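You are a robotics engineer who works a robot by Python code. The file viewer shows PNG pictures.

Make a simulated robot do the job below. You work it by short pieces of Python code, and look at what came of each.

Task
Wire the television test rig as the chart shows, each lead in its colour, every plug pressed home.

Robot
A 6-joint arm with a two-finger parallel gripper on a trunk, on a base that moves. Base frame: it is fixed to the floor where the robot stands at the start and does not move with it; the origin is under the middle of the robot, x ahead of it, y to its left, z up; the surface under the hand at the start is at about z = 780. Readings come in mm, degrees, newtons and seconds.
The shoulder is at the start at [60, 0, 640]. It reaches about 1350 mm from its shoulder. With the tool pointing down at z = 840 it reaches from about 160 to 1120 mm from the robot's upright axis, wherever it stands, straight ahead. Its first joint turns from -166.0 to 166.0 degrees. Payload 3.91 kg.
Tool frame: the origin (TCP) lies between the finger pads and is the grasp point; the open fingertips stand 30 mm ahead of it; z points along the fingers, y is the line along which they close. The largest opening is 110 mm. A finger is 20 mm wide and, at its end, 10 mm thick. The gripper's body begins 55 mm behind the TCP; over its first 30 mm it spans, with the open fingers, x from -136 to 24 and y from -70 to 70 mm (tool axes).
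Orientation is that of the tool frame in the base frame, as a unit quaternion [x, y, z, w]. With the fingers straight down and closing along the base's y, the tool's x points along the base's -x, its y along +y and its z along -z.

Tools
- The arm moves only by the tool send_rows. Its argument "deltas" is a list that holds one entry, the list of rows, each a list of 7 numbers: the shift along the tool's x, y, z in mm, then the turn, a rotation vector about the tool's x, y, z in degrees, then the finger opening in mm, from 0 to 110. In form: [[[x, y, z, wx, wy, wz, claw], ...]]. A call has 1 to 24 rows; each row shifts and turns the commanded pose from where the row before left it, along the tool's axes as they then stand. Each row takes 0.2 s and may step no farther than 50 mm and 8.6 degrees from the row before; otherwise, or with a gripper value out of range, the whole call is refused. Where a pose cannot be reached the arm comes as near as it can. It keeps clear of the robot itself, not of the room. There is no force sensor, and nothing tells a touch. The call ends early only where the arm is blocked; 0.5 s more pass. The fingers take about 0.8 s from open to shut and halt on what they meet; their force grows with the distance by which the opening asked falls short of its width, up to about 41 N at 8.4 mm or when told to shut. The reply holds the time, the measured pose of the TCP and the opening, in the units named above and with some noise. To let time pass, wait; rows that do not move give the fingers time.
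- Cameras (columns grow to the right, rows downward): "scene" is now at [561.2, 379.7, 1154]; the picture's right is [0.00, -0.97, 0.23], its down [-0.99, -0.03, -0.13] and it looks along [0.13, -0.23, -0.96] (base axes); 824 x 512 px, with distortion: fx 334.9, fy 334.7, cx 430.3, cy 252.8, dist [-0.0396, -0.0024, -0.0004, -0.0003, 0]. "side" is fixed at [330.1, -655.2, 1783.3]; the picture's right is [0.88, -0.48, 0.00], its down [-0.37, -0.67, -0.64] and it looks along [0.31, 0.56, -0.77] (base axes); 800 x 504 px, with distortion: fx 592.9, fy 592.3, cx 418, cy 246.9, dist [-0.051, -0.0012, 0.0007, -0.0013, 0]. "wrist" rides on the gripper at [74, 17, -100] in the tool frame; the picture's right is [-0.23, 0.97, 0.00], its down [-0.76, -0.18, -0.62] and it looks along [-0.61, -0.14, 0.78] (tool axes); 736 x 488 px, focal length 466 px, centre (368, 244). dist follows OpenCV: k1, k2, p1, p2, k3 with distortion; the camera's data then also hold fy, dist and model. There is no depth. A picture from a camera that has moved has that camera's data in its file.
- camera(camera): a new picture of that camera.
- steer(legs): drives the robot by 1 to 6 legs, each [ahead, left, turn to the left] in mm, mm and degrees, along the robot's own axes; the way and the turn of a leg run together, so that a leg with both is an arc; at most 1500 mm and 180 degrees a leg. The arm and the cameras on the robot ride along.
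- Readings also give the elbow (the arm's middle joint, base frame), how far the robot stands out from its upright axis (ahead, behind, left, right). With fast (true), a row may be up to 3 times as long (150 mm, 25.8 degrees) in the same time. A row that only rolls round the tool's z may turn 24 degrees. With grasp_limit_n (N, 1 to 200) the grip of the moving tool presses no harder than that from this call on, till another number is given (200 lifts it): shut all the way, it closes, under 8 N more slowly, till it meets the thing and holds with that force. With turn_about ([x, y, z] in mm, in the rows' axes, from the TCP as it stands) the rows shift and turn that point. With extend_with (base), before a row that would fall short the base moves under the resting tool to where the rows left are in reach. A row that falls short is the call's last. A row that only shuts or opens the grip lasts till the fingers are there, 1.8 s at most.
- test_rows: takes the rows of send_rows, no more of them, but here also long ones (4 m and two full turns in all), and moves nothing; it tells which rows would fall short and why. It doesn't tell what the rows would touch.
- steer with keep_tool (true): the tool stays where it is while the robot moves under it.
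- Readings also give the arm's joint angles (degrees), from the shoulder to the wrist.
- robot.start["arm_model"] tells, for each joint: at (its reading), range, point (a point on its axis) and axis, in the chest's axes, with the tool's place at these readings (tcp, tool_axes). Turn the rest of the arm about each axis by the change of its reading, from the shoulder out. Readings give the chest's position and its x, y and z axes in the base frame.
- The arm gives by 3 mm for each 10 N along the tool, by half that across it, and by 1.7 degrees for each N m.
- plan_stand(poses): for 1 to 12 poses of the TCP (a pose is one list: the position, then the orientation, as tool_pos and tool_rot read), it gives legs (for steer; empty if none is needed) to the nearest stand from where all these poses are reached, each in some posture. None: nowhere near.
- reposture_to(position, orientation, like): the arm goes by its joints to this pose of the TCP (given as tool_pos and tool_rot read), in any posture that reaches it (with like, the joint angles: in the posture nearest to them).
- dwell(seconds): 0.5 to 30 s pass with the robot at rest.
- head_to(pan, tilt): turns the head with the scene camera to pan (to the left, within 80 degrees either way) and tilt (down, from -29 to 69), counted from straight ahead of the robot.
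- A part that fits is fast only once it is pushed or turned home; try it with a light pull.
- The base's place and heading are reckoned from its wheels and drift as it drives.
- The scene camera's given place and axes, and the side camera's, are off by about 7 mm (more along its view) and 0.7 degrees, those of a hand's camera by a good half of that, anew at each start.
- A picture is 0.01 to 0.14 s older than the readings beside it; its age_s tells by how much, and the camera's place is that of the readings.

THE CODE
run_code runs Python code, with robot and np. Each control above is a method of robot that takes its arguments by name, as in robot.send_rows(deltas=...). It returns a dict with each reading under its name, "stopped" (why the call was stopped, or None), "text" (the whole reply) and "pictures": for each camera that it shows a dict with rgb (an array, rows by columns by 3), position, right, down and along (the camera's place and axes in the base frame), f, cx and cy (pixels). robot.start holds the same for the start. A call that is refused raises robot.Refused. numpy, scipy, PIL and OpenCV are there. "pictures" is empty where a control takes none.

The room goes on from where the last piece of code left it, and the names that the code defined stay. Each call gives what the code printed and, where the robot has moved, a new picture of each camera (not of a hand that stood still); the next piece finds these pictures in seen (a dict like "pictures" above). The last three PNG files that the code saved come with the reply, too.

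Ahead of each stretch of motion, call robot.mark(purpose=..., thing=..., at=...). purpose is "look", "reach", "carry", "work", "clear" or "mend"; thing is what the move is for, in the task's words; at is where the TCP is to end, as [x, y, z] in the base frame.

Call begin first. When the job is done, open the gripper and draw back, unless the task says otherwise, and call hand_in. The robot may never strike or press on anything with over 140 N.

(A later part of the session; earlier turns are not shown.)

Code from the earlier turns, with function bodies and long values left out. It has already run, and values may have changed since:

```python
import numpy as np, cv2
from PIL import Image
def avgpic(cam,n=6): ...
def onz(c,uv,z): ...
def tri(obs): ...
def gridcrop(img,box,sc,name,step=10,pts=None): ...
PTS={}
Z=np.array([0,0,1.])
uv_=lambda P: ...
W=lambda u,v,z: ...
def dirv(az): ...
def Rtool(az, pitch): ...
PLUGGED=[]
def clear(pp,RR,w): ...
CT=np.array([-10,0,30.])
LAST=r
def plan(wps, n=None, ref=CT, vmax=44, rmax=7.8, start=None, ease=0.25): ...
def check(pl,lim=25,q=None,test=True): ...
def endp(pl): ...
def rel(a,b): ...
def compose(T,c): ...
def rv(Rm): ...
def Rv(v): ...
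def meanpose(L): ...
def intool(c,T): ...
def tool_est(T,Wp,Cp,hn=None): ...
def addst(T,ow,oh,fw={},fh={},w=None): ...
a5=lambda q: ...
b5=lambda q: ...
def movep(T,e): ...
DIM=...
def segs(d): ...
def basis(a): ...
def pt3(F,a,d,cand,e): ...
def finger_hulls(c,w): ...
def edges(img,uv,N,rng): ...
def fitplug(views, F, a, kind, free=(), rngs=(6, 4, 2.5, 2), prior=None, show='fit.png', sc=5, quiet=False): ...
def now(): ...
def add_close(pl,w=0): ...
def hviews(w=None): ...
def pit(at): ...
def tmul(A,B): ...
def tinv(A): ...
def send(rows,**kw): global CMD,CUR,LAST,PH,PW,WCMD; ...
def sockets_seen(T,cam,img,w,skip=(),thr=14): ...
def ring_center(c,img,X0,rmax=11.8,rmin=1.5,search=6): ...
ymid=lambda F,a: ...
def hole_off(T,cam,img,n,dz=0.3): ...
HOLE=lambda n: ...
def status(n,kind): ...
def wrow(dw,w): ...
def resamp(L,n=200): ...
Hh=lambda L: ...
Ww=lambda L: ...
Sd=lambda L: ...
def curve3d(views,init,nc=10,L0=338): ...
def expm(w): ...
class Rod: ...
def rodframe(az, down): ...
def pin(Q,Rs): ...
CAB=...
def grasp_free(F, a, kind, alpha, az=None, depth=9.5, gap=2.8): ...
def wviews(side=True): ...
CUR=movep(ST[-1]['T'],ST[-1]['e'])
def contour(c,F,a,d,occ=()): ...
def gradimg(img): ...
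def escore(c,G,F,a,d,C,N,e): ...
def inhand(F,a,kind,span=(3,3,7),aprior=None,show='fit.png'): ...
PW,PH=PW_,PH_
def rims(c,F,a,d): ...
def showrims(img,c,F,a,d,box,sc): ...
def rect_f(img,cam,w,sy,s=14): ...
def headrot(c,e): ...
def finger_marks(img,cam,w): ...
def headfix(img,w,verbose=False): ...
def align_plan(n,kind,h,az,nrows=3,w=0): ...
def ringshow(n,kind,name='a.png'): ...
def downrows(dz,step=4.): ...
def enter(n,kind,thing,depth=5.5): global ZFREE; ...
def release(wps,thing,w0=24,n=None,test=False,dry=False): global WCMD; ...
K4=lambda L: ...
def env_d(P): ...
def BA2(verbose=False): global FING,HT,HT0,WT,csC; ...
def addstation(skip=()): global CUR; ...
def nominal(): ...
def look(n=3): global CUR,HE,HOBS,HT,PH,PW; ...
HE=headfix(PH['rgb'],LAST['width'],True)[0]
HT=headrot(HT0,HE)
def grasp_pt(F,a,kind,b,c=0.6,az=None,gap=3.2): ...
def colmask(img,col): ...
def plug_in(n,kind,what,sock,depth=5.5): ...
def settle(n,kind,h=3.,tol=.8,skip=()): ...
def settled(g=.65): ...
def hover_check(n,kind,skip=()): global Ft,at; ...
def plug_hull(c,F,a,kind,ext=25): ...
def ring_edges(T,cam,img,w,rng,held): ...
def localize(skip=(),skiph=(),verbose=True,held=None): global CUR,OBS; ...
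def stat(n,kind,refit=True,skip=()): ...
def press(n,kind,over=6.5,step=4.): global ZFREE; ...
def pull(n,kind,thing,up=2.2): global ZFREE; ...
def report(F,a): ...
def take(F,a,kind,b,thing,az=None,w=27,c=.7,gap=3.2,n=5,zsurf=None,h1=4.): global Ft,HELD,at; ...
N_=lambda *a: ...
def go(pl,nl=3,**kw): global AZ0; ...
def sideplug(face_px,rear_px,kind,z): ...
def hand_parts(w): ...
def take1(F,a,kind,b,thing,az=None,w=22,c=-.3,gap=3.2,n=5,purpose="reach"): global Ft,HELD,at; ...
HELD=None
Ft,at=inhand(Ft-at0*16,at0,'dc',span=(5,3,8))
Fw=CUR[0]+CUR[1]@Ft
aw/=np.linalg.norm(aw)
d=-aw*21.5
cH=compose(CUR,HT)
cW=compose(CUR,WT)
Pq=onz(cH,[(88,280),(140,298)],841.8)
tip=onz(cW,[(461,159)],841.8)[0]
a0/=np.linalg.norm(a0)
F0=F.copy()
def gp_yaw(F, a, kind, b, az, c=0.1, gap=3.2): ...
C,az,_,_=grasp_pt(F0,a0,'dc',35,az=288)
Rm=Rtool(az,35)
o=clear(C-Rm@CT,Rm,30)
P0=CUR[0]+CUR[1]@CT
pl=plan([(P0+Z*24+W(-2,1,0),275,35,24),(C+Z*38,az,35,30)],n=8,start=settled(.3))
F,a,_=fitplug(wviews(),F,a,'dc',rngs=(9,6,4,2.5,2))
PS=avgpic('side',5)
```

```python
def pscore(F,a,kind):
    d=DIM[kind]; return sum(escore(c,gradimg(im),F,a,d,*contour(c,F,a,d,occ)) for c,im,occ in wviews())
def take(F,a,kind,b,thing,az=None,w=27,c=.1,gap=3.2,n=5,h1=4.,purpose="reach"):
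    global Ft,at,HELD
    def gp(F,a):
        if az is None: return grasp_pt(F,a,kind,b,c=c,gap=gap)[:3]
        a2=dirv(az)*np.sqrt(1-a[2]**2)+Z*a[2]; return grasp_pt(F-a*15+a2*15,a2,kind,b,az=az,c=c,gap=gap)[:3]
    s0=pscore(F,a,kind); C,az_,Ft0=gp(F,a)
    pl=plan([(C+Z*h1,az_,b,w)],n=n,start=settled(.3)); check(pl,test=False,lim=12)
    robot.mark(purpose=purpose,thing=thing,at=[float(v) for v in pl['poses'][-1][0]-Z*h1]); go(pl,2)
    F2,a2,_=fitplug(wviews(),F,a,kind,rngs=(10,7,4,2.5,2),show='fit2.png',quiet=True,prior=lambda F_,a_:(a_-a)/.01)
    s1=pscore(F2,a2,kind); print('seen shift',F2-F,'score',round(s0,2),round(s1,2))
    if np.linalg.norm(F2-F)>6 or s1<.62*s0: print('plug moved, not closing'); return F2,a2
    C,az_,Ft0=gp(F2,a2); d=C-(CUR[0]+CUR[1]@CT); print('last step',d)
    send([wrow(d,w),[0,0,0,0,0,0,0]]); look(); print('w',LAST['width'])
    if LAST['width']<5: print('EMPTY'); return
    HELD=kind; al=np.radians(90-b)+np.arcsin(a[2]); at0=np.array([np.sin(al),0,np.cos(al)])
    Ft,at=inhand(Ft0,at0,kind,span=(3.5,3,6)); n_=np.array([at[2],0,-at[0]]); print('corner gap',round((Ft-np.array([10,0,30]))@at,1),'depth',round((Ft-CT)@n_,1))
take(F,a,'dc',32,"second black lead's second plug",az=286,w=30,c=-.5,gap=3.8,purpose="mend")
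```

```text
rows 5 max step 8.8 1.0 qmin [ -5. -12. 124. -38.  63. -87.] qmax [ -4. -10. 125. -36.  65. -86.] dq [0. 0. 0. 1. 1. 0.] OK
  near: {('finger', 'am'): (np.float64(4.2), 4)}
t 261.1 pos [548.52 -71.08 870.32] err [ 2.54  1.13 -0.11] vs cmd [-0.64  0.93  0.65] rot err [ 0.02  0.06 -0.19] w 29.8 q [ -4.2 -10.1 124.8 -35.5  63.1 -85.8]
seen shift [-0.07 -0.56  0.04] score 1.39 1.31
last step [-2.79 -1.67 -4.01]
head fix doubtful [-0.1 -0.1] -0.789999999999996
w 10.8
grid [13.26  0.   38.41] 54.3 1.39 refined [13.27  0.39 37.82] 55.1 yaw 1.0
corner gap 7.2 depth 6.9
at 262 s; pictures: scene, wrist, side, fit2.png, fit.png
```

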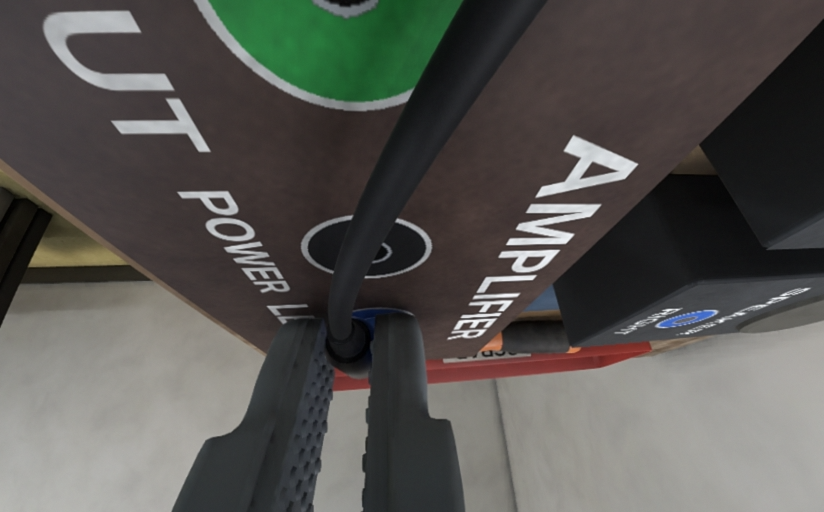

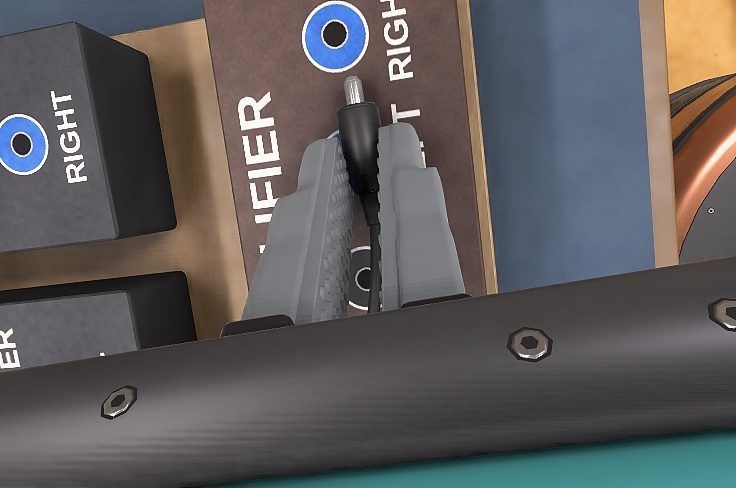

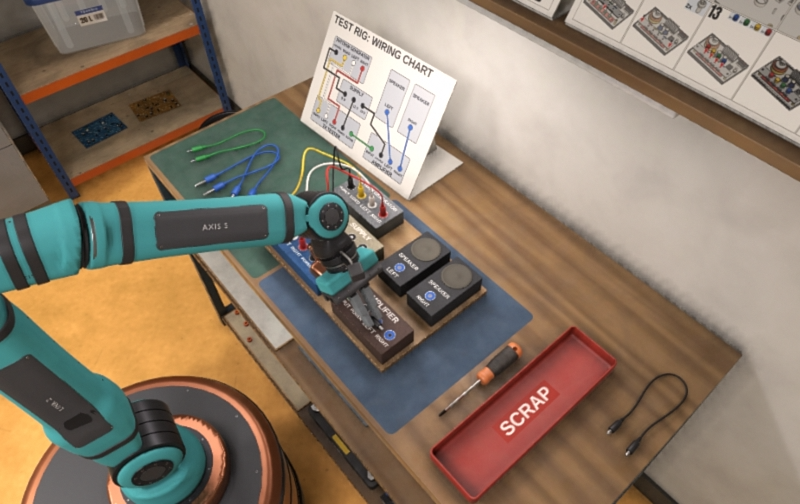

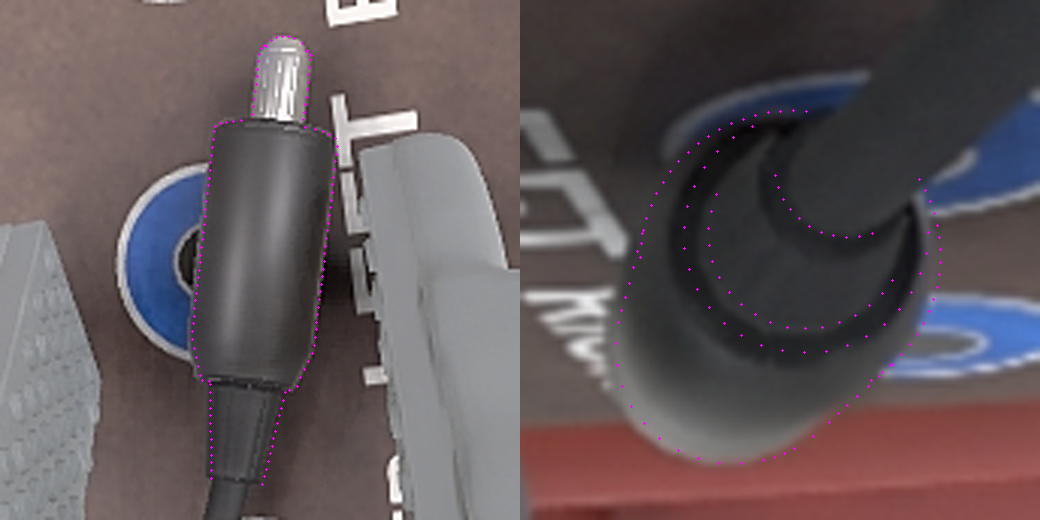

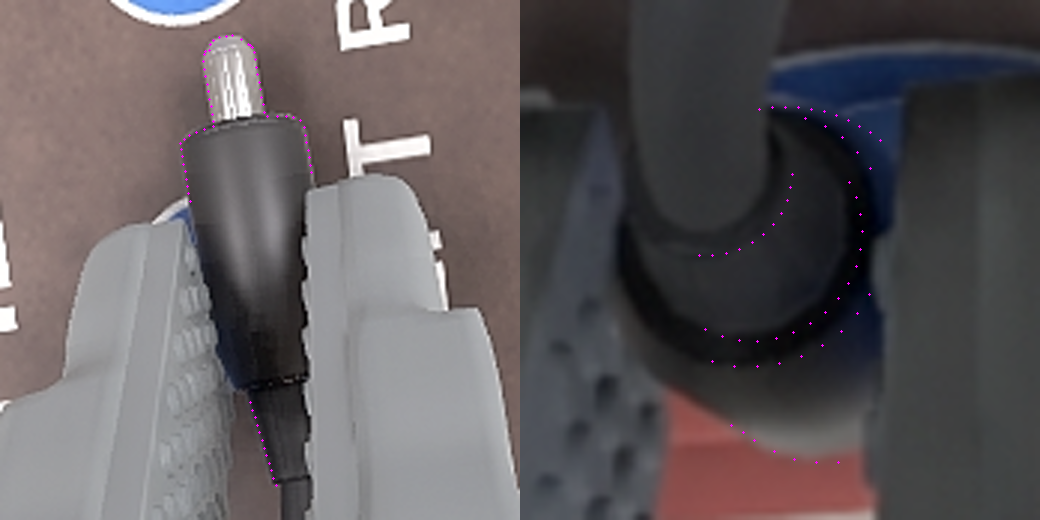

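```python
pt_=pit(at); del CAB['black2']
hov=HOLE('s12')+Z*(DIM['dc']['lp']+6.5)
wps=[(W(519,-206,888),285,16,0),(W(546,-152,958),283,-22,0),(W(598,-55,975),281,-50,0),(W(615,-5,925),280,pt_,0),(W(617,0,885),280,pt_,0),(hov,280,pt_,0)]
pl=plan(wps,ref=Ft,n=23,start=nominal(),ease=.25); check(pl,test=False,lim=20)
robot.mark(purpose="carry",thing="second black lead, second plug to the supply's 12 V socket",at=endp(pl)); go(pl)
hover_check('s12','dc')
```

```text
rows 23 max step 34.5 6.2 qmin [  -4.  -11.  104.  -35.   63. -123.] qmax [ 12.   3. 125.  52.  96. -86.] dq [2. 1. 3. 7. 4. 5.] OK
  near: {('finger', 'am'): (np.float64(3.3), 0)}
t 266.7 pos [608.86 107.41 886.02] err [1.39 1.73 1.85] vs cmd [-0.21  0.93  3.25] rot err [ 0.19 -0.13 -0.15] w 10.8 q [   5.8    2.9  116.1   52.6   85.1 -122.7]
grid [13.33  0.4  38.62] 55.6 1.57 refined [13.14  0.25 38.52] 55.6 yaw 0.9
loc [ 0.46 -0.57 -0.39  0.38  0.03  0.16] pts [179, 258] med px 0.3 inl 0.8 bias [-0.33 -0.13] ['pgL', 'pgP', 'pgR', 'pgV', 's12', 's19', 's5', 'tvL', 'tvP', 'tvR', 'tvS', 'tvV']
tip-hole uvz [2.22 1.73 7.89] face [ 2.33  1.7  17.49] lean deg [-0.69  0.16]
at 267 s; pictures: scene, wrist, side, fit.png, a.png
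```

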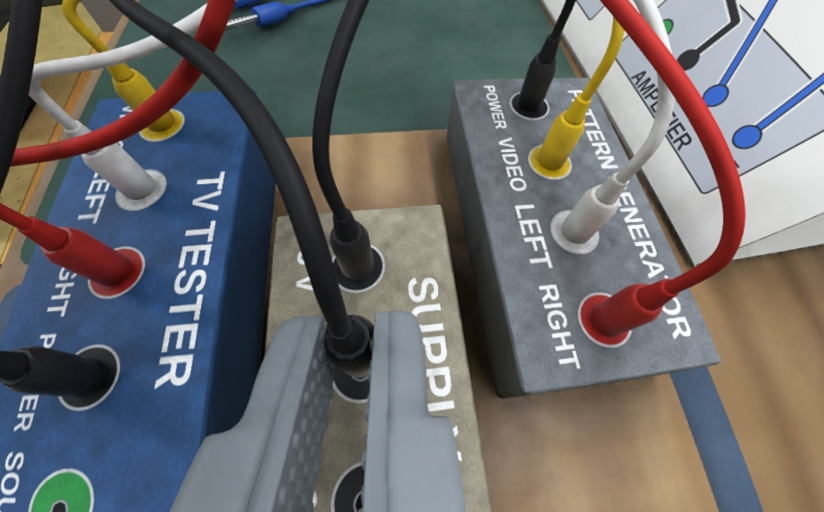

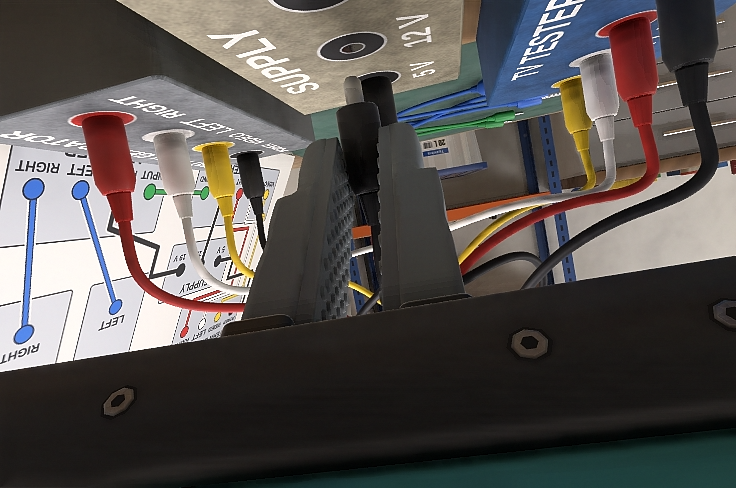

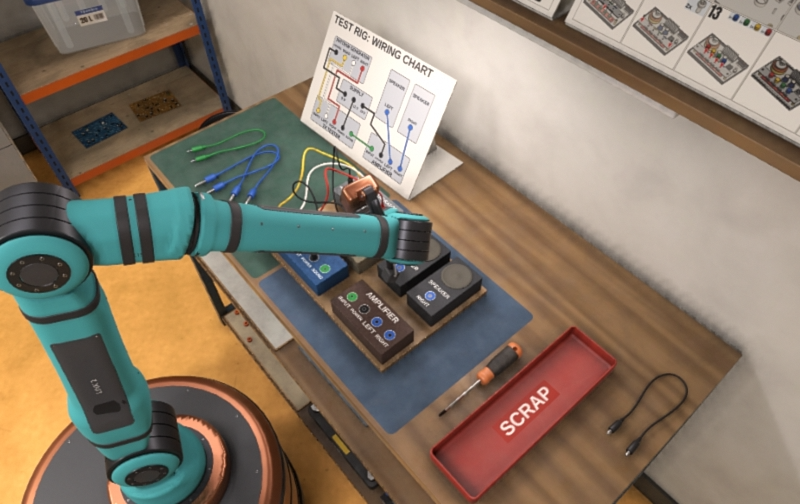

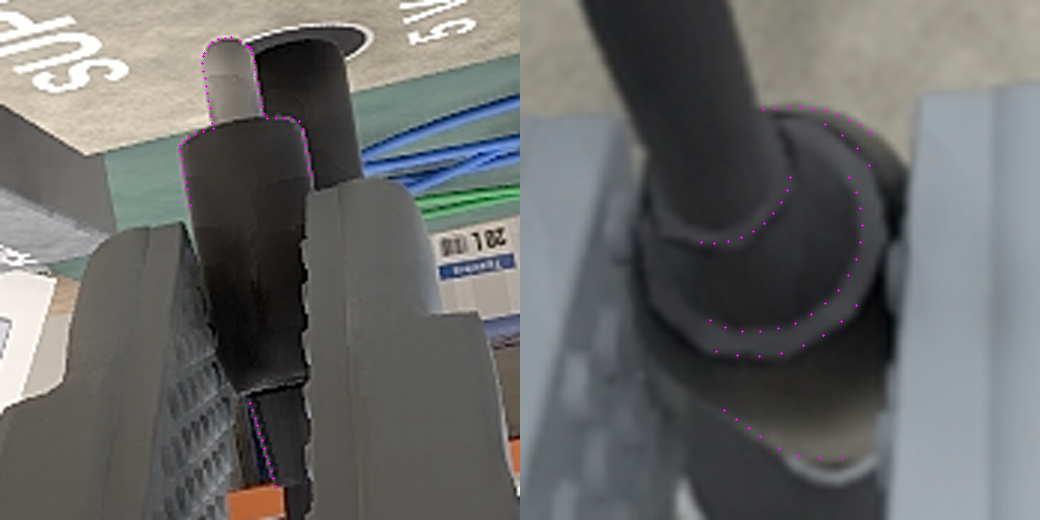

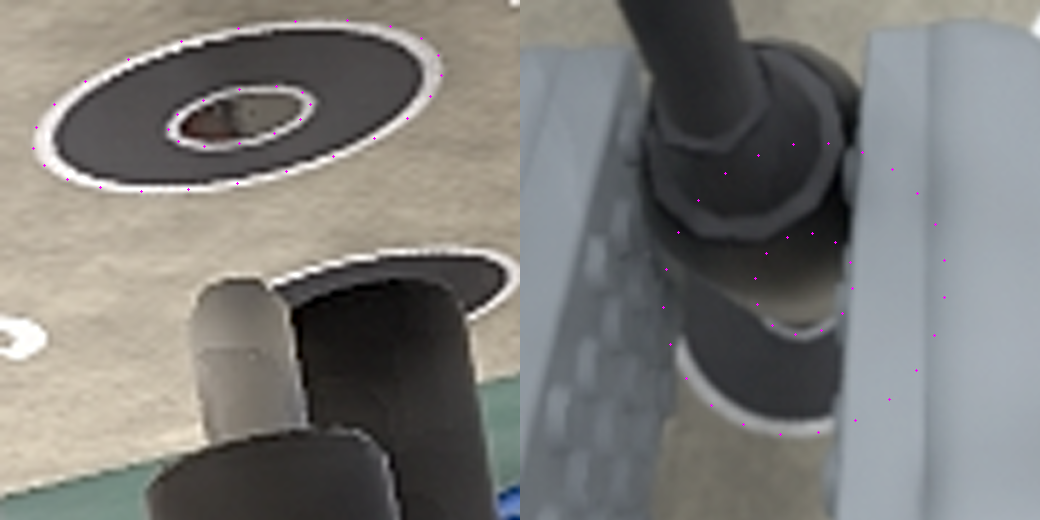

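```python
ok=plug_in('s12','dc','black',"the supply's 12 V socket")
```

```text
tip-hole uvz [2.22 1.73 7.89] face [ 2.33  1.7  17.49] lean deg [-0.69  0.16]
tip-hole uvz [0.54 0.59 2.27] face [ 0.65  0.57 11.86] lean deg [-0.68  0.15]
tip-hole uvz [0.54 0.59 2.27] face [ 0.65  0.57 11.86] lean deg [-0.68  0.15]
  grip shift [ 0.2 -0.  -0.2] turn -0.5
tip-hole uvz [-0.15  0.27 -3.06] face [-0.08  0.2   6.54] lean deg [-0.41  0.42]
  give 2.4
  grip shift [-0.   0.  -0.5] turn -0.4
tip-hole uvz [-0.18  0.47 -9.27] face [-0.12  0.28  0.32] lean deg [-0.36  1.18]
  give 6.8
  grip shift [-0.1 -0.  -0.6] turn -0.7
tip-hole uvz [-0.24  0.48 -9.41] face [-0.15  0.36  0.19] lean deg [-0.56  0.72]
  give -2.0
HOME
at 270 s; pictures: scene, wrist, side, a.png
```

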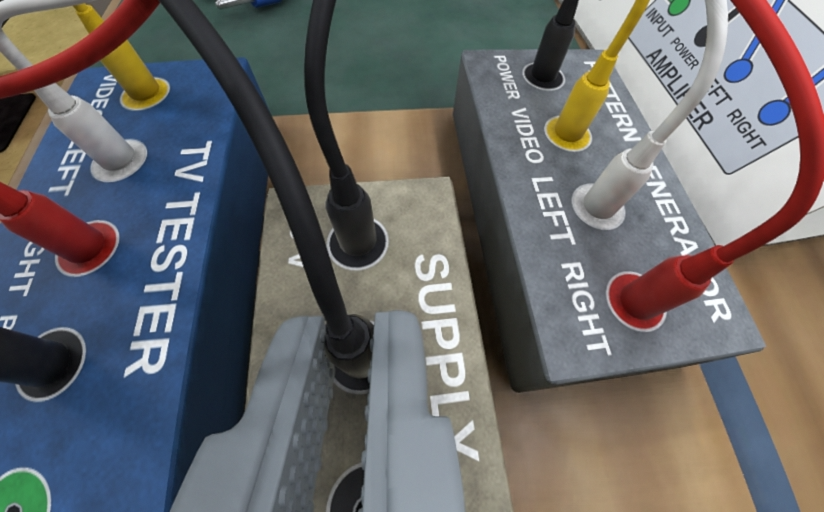

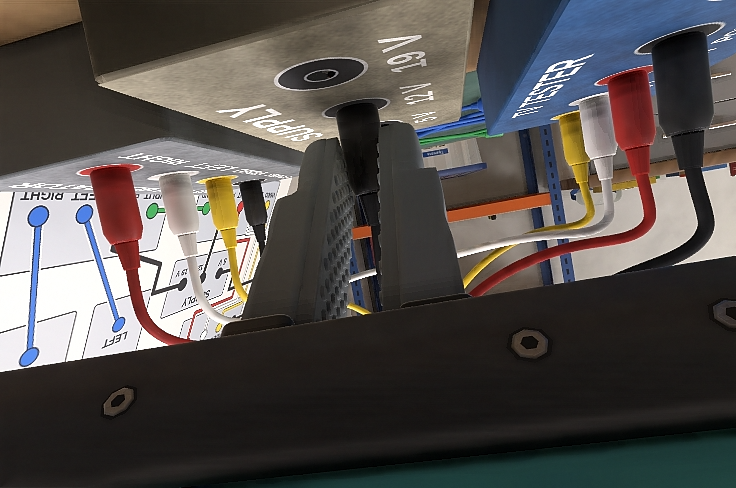

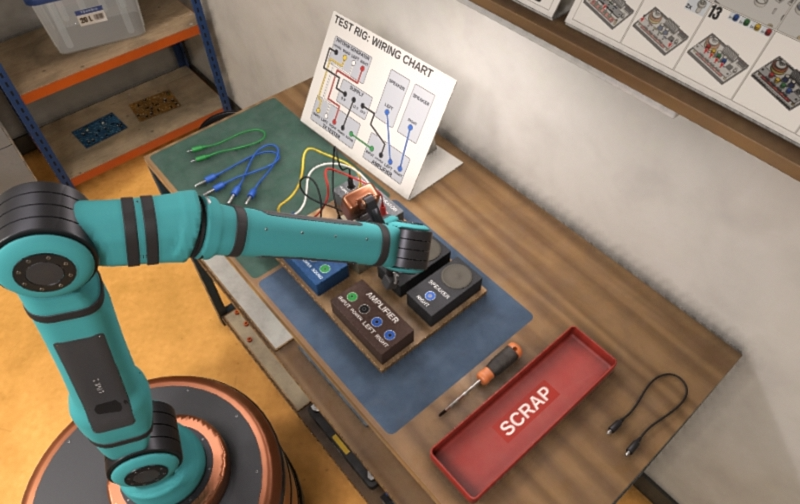

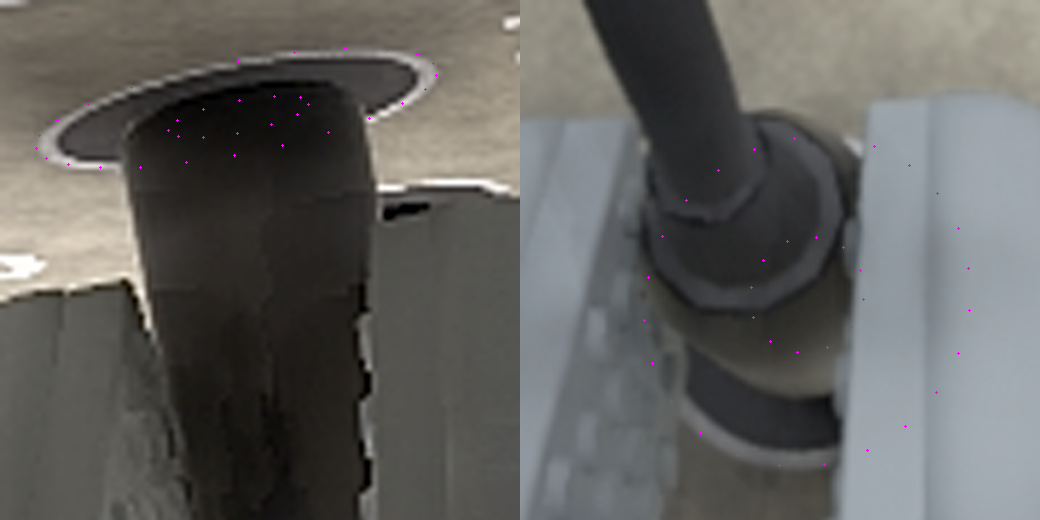

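```python
PLUGGED.append('s12'); HELD=None
PS=avgpic('side',8); gridcrop(PS['rgb'],(175,115,305,215),9,'a.png'); gridcrop((255*(PS['rgb']/255.)**.8).astype(np.uint8),(265,135,395,245),8,'b.png')
for k in('g1','g2','b1','b2','b3','b4'): print(k,PTS[k],uv_(PTS[k]))
```

```text
g1 [369.46 638.84 786.76] [495.31 547.07 786.76]
g2 [368.01 597.37 785.9 ] [485.18 506.83 785.9 ]
b1 [353.15 501.51 787.19] [450.53 416.23 787.19]
b2 [363.23 458.77 790.14] [451.42 372.32 790.14]
b3 [407.2 405.3 787.4] [483.19 310.82 787.4 ]
b4 [442.16 374.17 795.33] [510.84 273.04 795.33]
at 270 s; pictures: a.png, b.png
```

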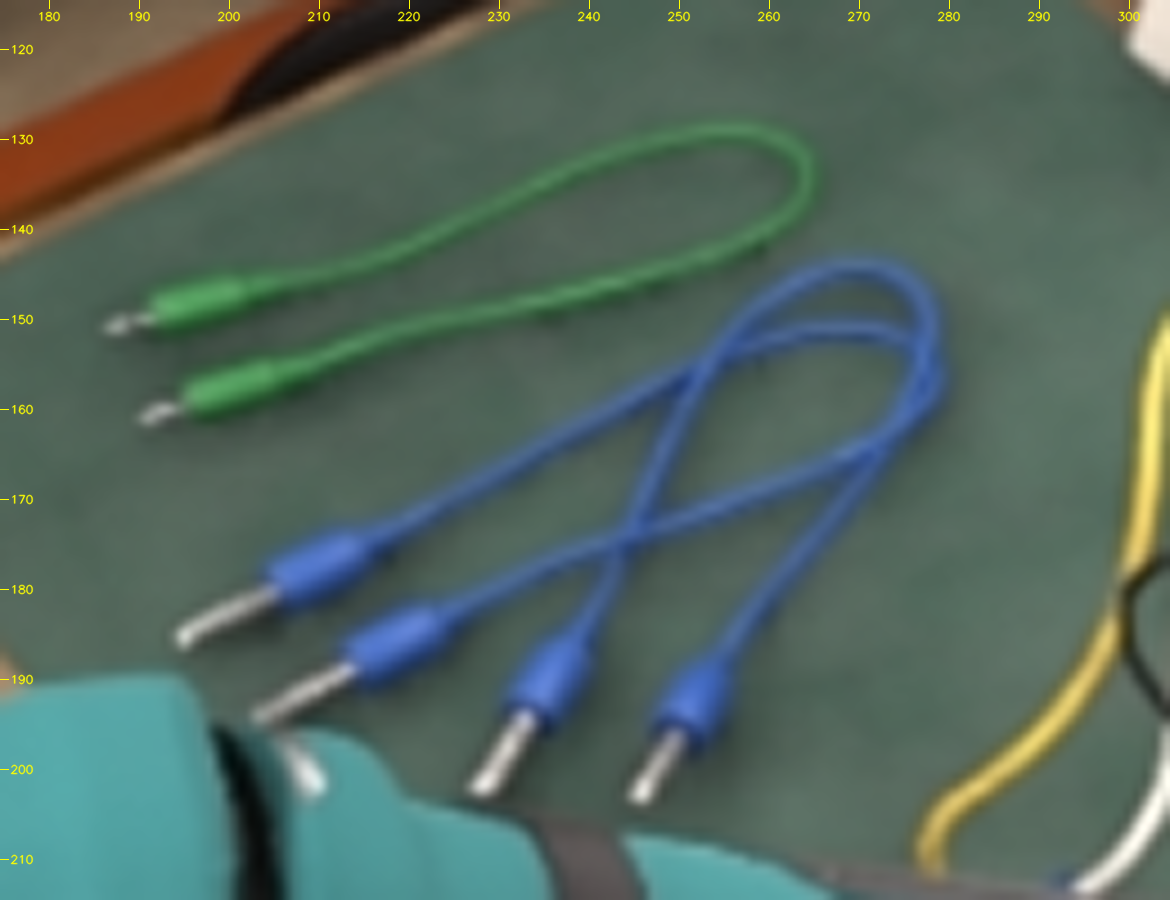

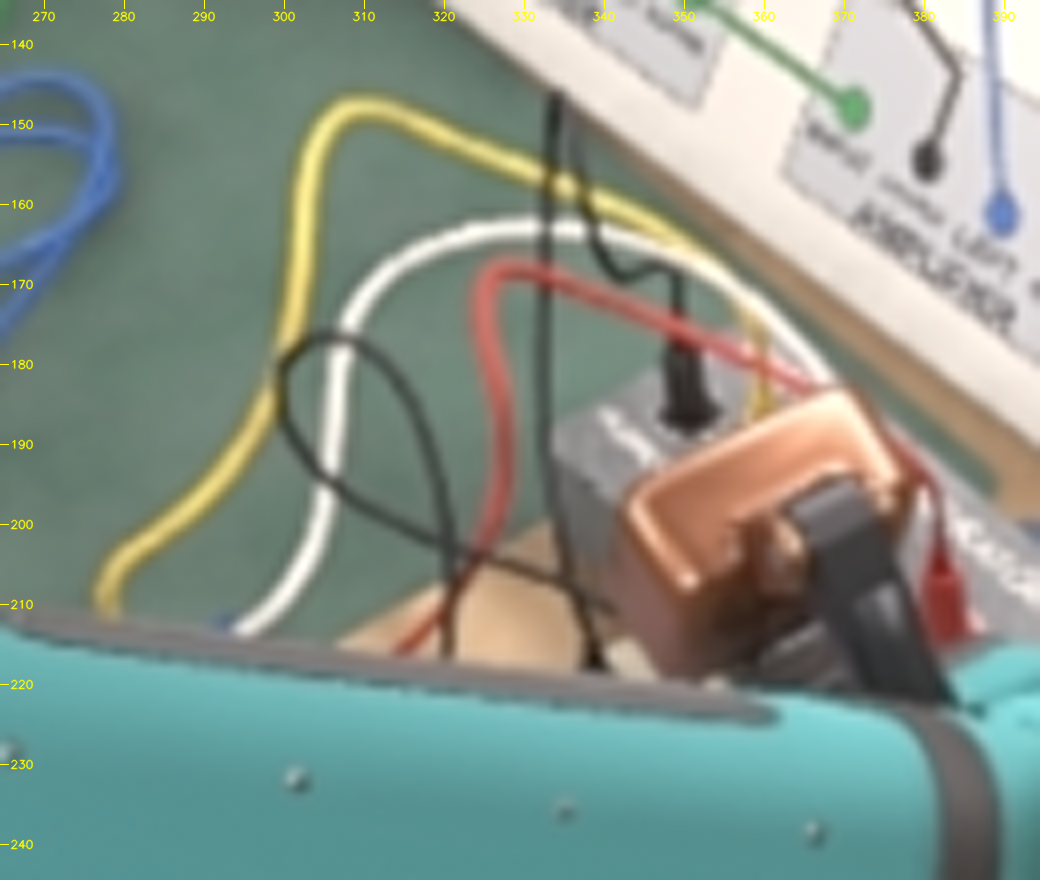

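```python
DIM['mini'].update(r=6.4,l1=22,r2=5,l2=26,r3=4,r4=2.6,l3=36)
CAB['black2']=resamp([W(525,7,872),W(527,12,910),W(535,35,960),W(530,70,1000),W(520,85,975),W(550,55,935),W(600,18,905),W(617,0,872)],60)
F,a=sideplug((195.0,159.2),(205,156),'mini',786.4)
C,az,_,_=grasp_pt(F,a,'mini',35); print(az)
P0=CUR[0]+CUR[1]@CT; h=dirv(280)
wps=[(P0+h*45+28*Z,278,-53,26),(W(570,-75,965),252,-36,30),(W(470,10,1045),215,-12,30),(W(450,230,1020),190,12,30),(W(500,440,900),181,30,30),(C+Z*43,az,35,30)]
pl=release(wps,"",n=23,dry=True,w0=22)
```

```text
plug uvz [499.34 503.38 786.4 ] heading 179.8 up 0.0
179.84779755405614
rows 24 max step 61.2 10.8 qmin [ -52.  -23.   93.   -0.   73. -125.] qmax [ 12.  19. 117.  53.  98.  47.] dq [10.  5.  3.  9.  6. 18.] OK
  near: {('finger', 'plug_s12'): (np.float64(2.6), 0), ('finger', 'su'): (np.float64(7.5), 0), ('finger', 'cab_black2'): (np.float64(10.3), 0), ('wcam', 'sl'): (np.float64(11.7), 0), ('wcam', 'am'): (np.float64(15.5), 0), ('wcam', 'sr'): (np.float64(16.8), 0), ('finger', 'plug_s5'): (np.float64(24.0), 0)}
at 270 s; pictures: none, as the robot has not moved
```

```python
pl=release(wps[:2],"",n=11,dry=True,w0=22)
robot.mark(purpose="clear",thing="second black lead, plug in the supply's 12 V socket",at=endp(pl)); go(pl,1)
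pl=plan(wps[2:],n=24,start=nominal(),ease=.22); check(pl,test=False,lim=40)
assert np.linalg.norm(np.array(pl['rows'])[:,:3],axis=1).max()<49.9 and np.linalg.norm(np.array(pl['rows'])[:,3:6],axis=1).max()<8.55
robot.mark(purpose="reach",thing="green lead's first plug",at=endp(pl)); go(pl,4)
F,a,d=fitplug(wviews(),F,a,'mini',rngs=(9,6,4,2.5,2),free=('r','l1','r2','l2','r3','r4','l3','lp')); report(F,a)
```

```text
rows 12 max step 27.6 4.9 qmin [   6.  -11.  113.   37.   75. -125.] qmax [ 12.   4. 117.  53.  87. -92.] dq [2. 2. 1. 2. 2. 5.] OK
  near: {('finger', 'plug_s12'): (np.float64(2.6), 0), ('finger', 'su'): (np.float64(7.5), 0), ('finger', 'cab_black2'): (np.float64(10.3), 0), ('wcam', 'sl'): (np.float64(11.7), 0), ('wcam', 'am'): (np.float64(15.5), 0), ('wcam', 'sr'): (np.float64(16.7), 1), ('finger', 'plug_s5'): (np.float64(24.0), 0)}
t 273.3 pos [565.56  24.83 986.7 ] err [0.46 3.   3.31] vs cmd [-0.31  0.7   1.45] rot err [-0.83  0.02 -0.08] w 30.0 q [ 10.6 -11.2 113.9  36.2  75.1 -91.6]
rows 24 max step 44.2 7.8 qmin [-52. -23.  93.  -0.  73. -90.] qmax [ 10.  19. 114.  35.  98.  47.] dq [ 7.  4.  2.  6.  4. 13.] OK
  near: {}
head fix doubtful [ 0.16 -0.06] -0.2899999999999956
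t 278.5 pos [415.15 598.64 854.28] err [3.98 1.76 0.37] vs cmd [2.38 0.96 1.77] rot err [ 0.05  0.08 -0.15] w 30.0 q [-51.7  18.6  93.3  27.   91.1  46.8]
fit F [381.56 595.58 784.49] axis [-1.    0.03  0.06] n [97, 122] med res px 0.44 {'r': np.float64(6.17), 'l1': np.float64(17.86), 'r2': np.float64(4.7), 'l2': np.float64(21.59), 'r3': np.float64(4.12), 'r4': np.float64(2.84), 'l3': np.float64(32.26), 'lp': np.float64(11.09)}
plug uvz [498.05 502.24 784.49] heading 178.5 up 3.2
at 279 s; pictures: scene, wrist, side, fit.png
```

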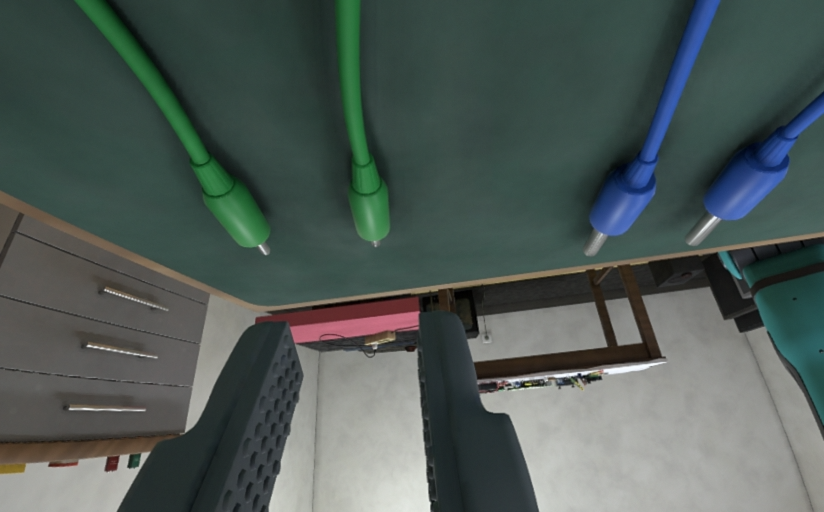

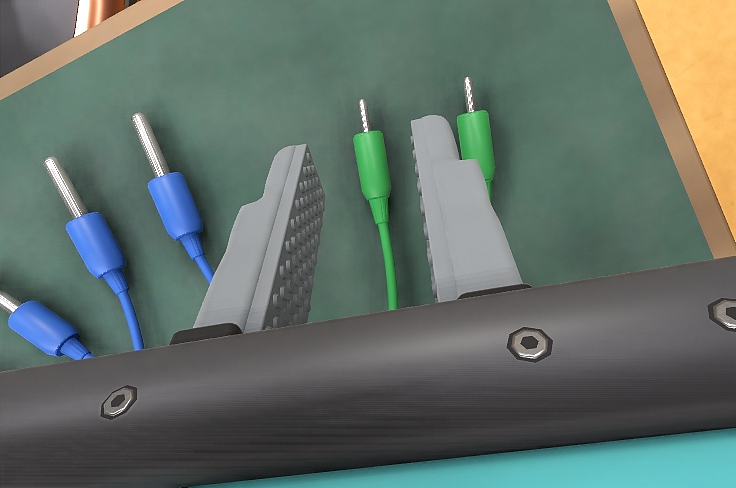

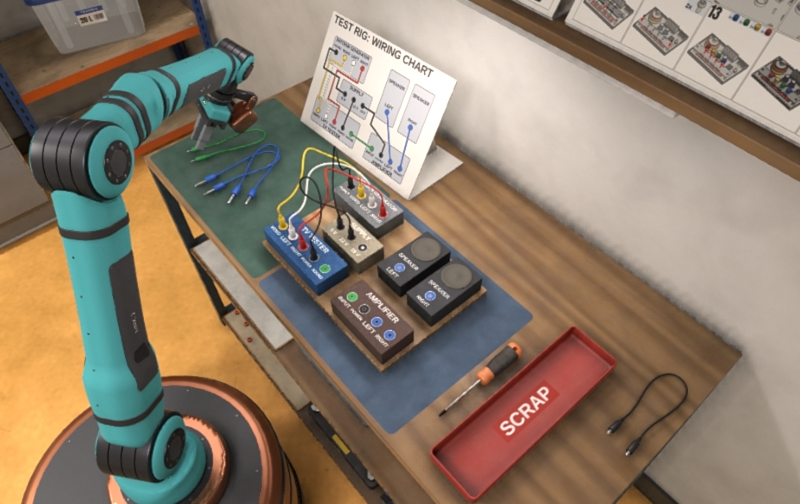

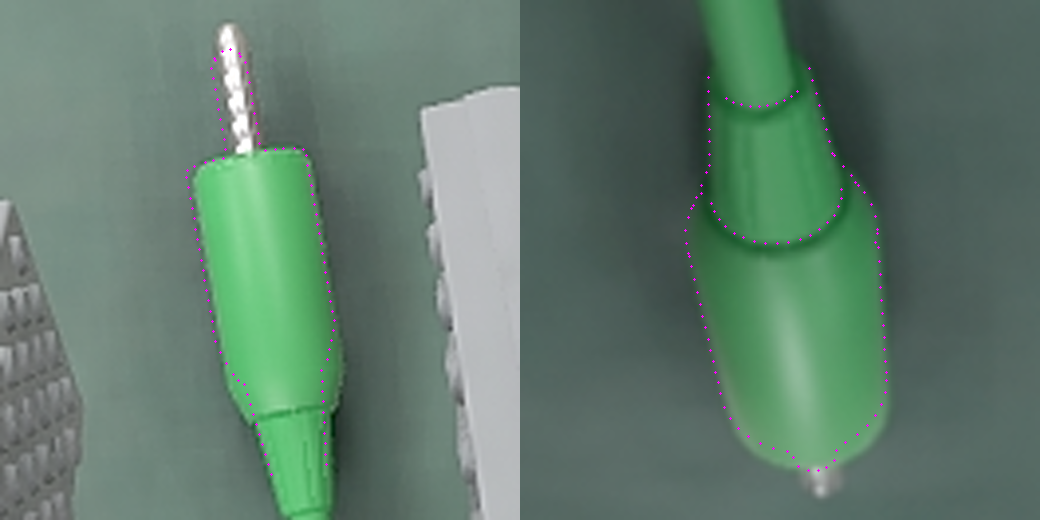

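```python
cH=compose(CUR,HT); cW=compose(CUR,WT)
def t_(pw,ph):
    r=tri([(cW,pw),(cH,ph)]); return r[0] if isinstance(r,tuple) else r
tip=t_((362.6,100),(376,244)); rear=t_((382,222),(361.5,158)); print(tip,rear,np.linalg.norm(tip-rear))
DIM['mini'].update(r=5.8,l1=21.5,r2=4.7,l2=25.6,r3=3.9,r4=2.6,l3=36,lp=13.5)
a=(tip-rear); a[2]=0; a/=np.linalg.norm(a); F=tip-a*13
F,a,d=fitplug(wviews(),F,a,'mini',rngs=(4,3,2.5,2,1.6),free=('r','l1','r2','l2','r3','r4','l3','lp','rp'),prior=lambda F,a:[a[2]/.01]); report(F,a); Fg,ag,dg=F,a,d
tip=t_((137,116),(591,250)); rear=t_((199,256),(648,158)); print(tip,rear,np.linalg.norm(tip-rear))
a=(tip-rear); a[2]=0; a/=np.linalg.norm(a); F=tip-a*27
DIM['jack'].update(r=8.5,l1=22,r2=6.5,l2=26,r3=4.6,r4=3,l3=36,lp=28)
Fb,ab,db=fitplug(wviews(),F,a,'jack',rngs=(6,4,3,2.5,2,1.6),free=('r','l1','r2','l2','r3','r4','l3','lp','rp'),prior=lambda F,a:[a[2]/.02],show='fit2.png'); report(Fb,ab)
```

```text
[368.62 596.19 786.41] [417.45 594.86 786.38] 48.84837563561046
fit F [381.57 595.72 784.59] axis [-1.    0.03  0.06] n [105, 134] med res px 0.3 {'r': np.float64(6.21), 'l1': np.float64(17.84), 'r2': np.float64(5.12), 'l2': np.float64(21.67), 'r3': np.float64(4.09), 'r4': np.float64(2.85), 'l3': np.float64(32.36), 'lp': np.float64(13.3), 'rp': np.float64(0.75)}
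plug uvz [498.1  502.38 784.59] heading 178.1 up 3.2
[354.21 501.59 787.91] [417.05 516.58 788.94] 64.61311879152088
fit F [382.58 508.91 789.38] axis [-0.98 -0.22  0.  ] n [141, 109] med res px 0.27 {'r': np.float64(7.1), 'l1': np.float64(22.74), 'r2': np.float64(6.46), 'l2': np.float64(25.31), 'r3': np.float64(3.61), 'r4': np.float64(2.44), 'l3': np.float64(35.95), 'lp': np.float64(29.64), 'rp': np.float64(1.09)}
plug uvz [480.87 417.29 789.38] heading 192.6 up 0.2
at 279 s; pictures: fit.png, fit2.png
```

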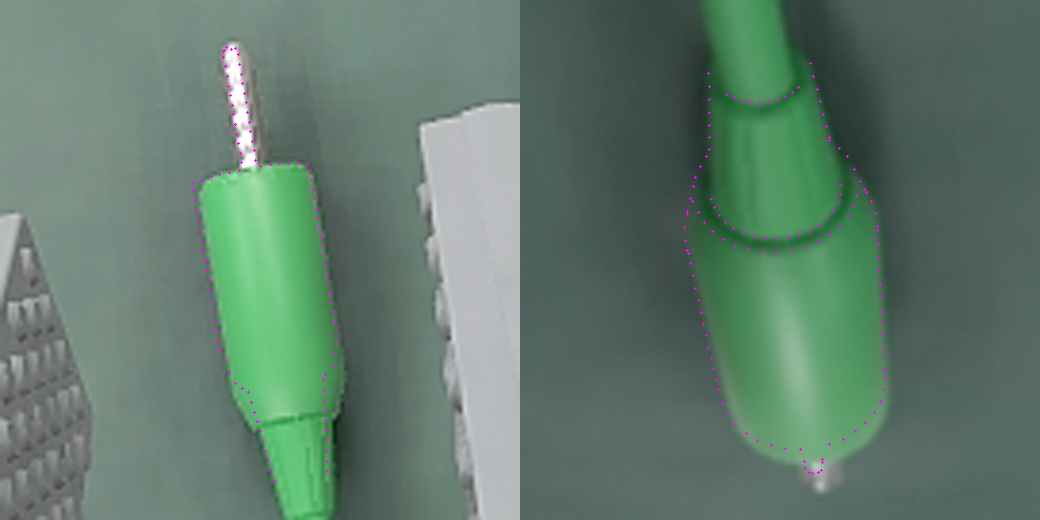

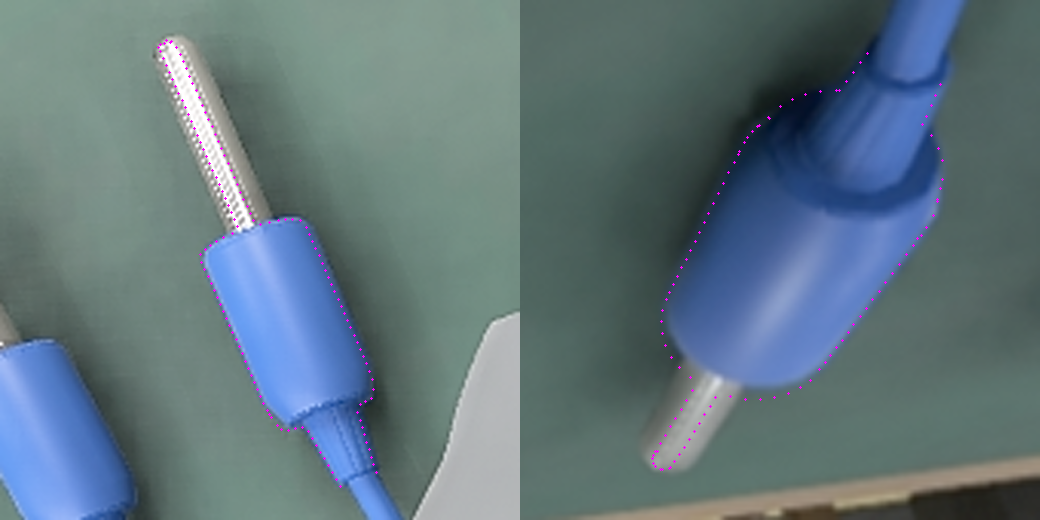

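```python
DIM['mini'].update(r=5.9,l1=21.2,r2=4.7,l2=25.5,r3=3.95,r4=2.6,l3=36,lp=13.8,rp=1.75)
tip=t_((362.6,100),(376,244)); rear=t_((382,222),(361.5,158)); a=(tip-rear)/np.linalg.norm(tip-rear); F0=rear+a*35.8
F,a,d=fitplug(wviews(),F0,a,'mini',rngs=(2,1.6,1.4),free=('r','r2','lp'),prior=lambda F,a:[a[2]/.003,(F[2]-786.3)/.2]); report(F,a); Fg,ag,dg=F,a,d
DIM['jack'].update(r=7.7,l1=21.2,r2=6.2,l2=25.5,r3=3.95,r4=2.6,l3=36,lp=30,rp=3.15)
tip=t_((137,116),(591,250)); rear=t_((199,256),(648,158)); a=(tip-rear)/np.linalg.norm(tip-rear); F0=rear+a*35.8
Fb,ab,db=fitplug(wviews(),F0,a,'jack',rngs=(2.5,2,1.6),free=('r','r2','lp'),prior=lambda F,a:[a[2]/.01],show='fit2.png'); report(Fb,ab)
```

```text
fit F [378.73 595.53 784.36] axis [-1.    0.02  0.01] n [109, 141] med res px 0.31 {'r': np.float64(6.12), 'r2': np.float64(4.9), 'lp': np.float64(13.21)}
plug uvz [495.28 502.79 784.36] heading 178.7 up 0.8
fit F [382.52 509.06 788.91] axis [-0.97 -0.22 -0.03] n [143, 114] med res px 0.34 {'r': np.float64(7.22), 'r2': np.float64(6.46), 'lp': np.float64(29.39)}
plug uvz [480.84 417.44 788.91] heading 192.8 up -1.7
at 279 s; pictures: fit.png, fit2.png
```

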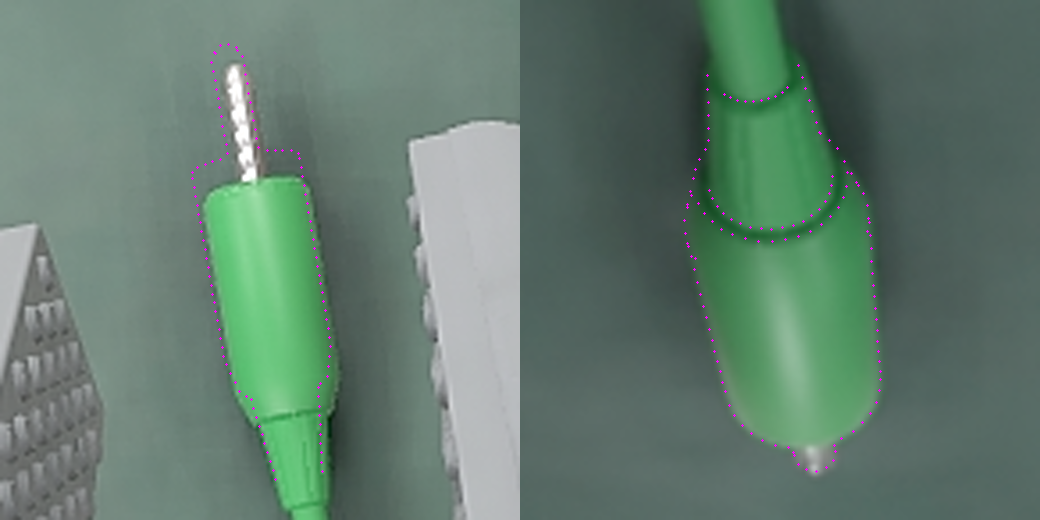

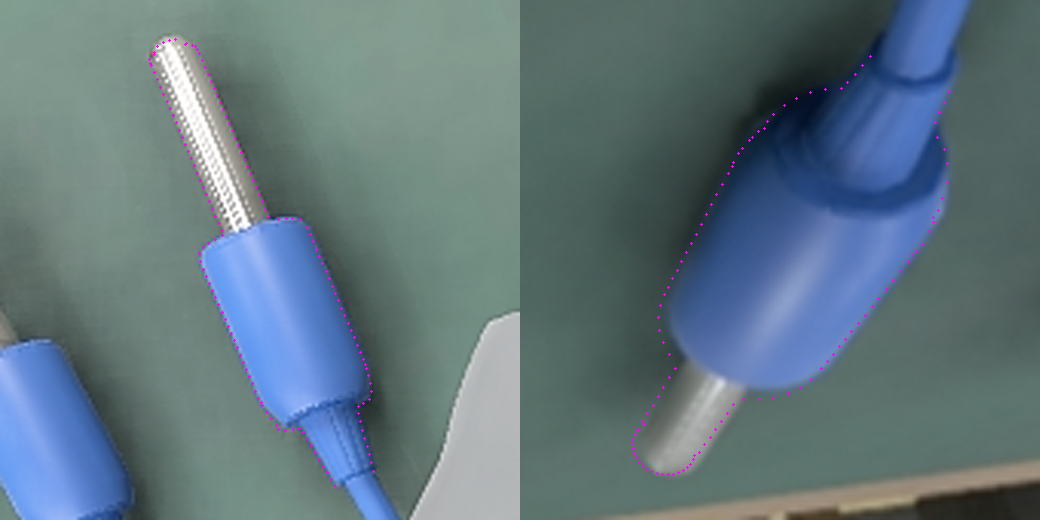

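```python
def chroma(img,k=420,l=.12):
    f=img.astype(np.float32)+6; s=f.sum(-1,keepdims=True); return np.clip((f/s-1/3)*k+100+l*s/3,0,255).astype(np.uint8)
def cviews(v): return [(c,chroma(im),o) for c,im,o in v]
print(tri([(cW,(362.6,100)),(cH,(376,244))]),tri([(cW,(382,222)),(cH,(361.5,158))]),HE)
tip=t_((362.6,100),(376,244)); rear=t_((382,222),(361.5,158)); a=(tip-rear)/np.linalg.norm(tip-rear); F0=rear+a*35.8
F,a,d=fitplug(cviews(wviews()),F0,a,'mini',rngs=(3,2,1.6,1.4),free=('r','r2','l1','l2','l3','r3','r4')); report(F,a); Fg,ag,dg=F,a,d
tip=t_((137,116),(591,250)); rear=t_((199,256),(648,158)); a=(tip-rear)/np.linalg.norm(tip-rear); F0=rear+a*35.8
Fb,ab,db=fitplug(cviews(wviews()),F0,a,'jack',rngs=(3,2.5,2,1.6),free=('r','r2','l1','l2','l3','r3','r4'),show='fit2.png'); report(Fb,ab)
```

```text
(array([368.62, 596.19, 786.41]), [[-2.2, 0.1], [-2.3, -0.3]]) (array([417.45, 594.86, 786.38]), [[-1.3, -0.0], [-2.1, -0.4]]) [ 0.27 -0.1 ]
fit F [381.32 595.87 785.09] axis [-1.    0.04  0.04] n [104, 126] med res px 0.28 {'r': np.float64(5.98), 'r2': np.float64(4.57), 'l1': np.float64(18.18), 'l2': np.float64(23.51), 'l3': np.float64(33.44), 'r3': np.float64(4.5), 'r4': np.float64(2.86)}
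plug uvz [497.88 502.58 785.09] heading 177.5 up 2.5
fit F [382.76 509.19 789.03] axis [-0.97 -0.22 -0.02] n [142, 117] med res px 0.28 {'r': np.float64(7.45), 'r2': np.float64(6.19), 'l1': np.float64(20.52), 'l2': np.float64(25.59), 'l3': np.float64(36.02), 'r3': np.float64(4.21), 'r4': np.float64(2.76)}
plug uvz [481.1  417.52 789.03] heading 192.8 up -1.4
at 279 s; pictures: fit.png, fit2.png
```

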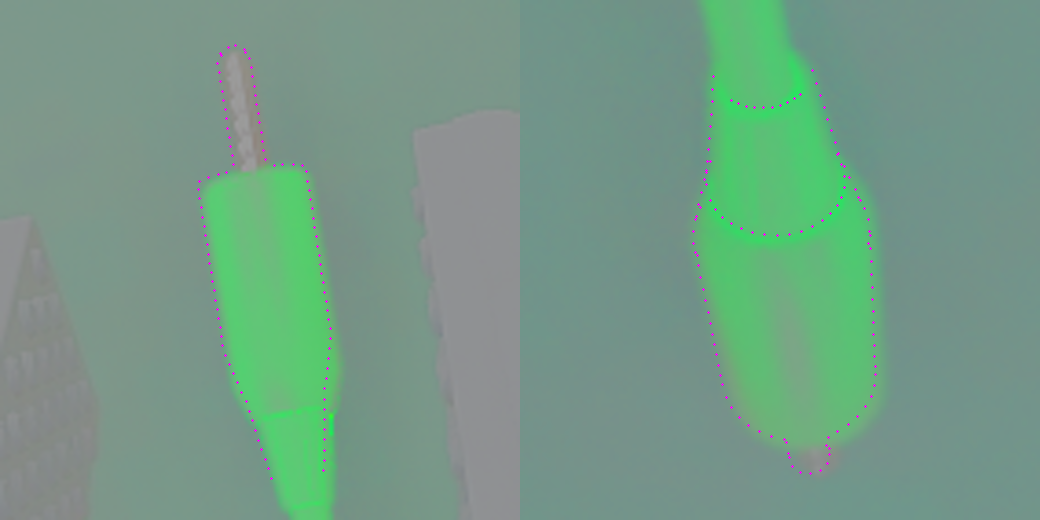

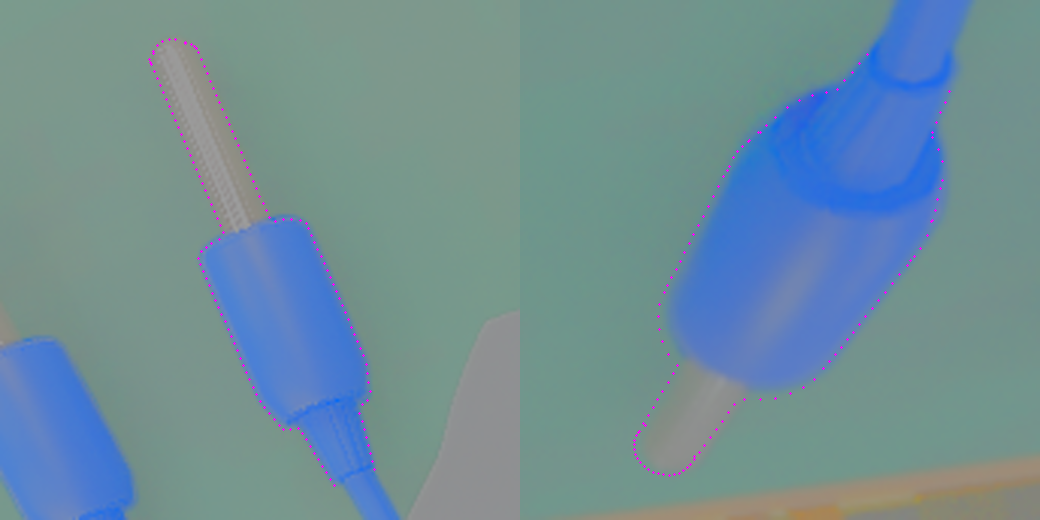

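```python
print(headfix(PH['rgb'],LAST['width'],verbose=True))
print({k:v for k,v in LAST.items() if k not in('pictures','text')})
```

```text
{1: [0.21, 30.0, 64.11], -1: [-0.79, 30.52, 156.3]} head play [ 0.16 -0.06]
(array([ 0.16, -0.06]), {(-1, 1): array([287.98, 320.5 ]), (-1, -1): array([411.89, 312.68])}, np.float64(-0.2899999999999956))
{'stopped': None, 't': 278.5, 'tool_pos': [414.1, 599.2, 854.6], 'tool_rot': [0.003, 0.954, 0.002, -0.301], 'width': 30.0, 'joint angles': [-51.7, 18.6, 0.0, 93.3, 27.0, 91.1, 46.8], 'elbow': [203.0, 184.1, 1188.4], "joints allow a turn about the tool's z of": [120.0, -220.0], 'robot x, y, heading': [-0.2, 4.6, 0.1], 'stands out': [607.0, 305.0, 657.0, 305.0], 'chest position': [61.0, 2.4, 639.2], 'chest axes': [[1.0, 0.0, -0.0032], [0.0, 1.0, -0.0029], [0.0032, 0.0029, 1.0]], 'head pan, tilt': [-5.4, 29.6]}
at 279 s; pictures: none, as the robot has not moved
```

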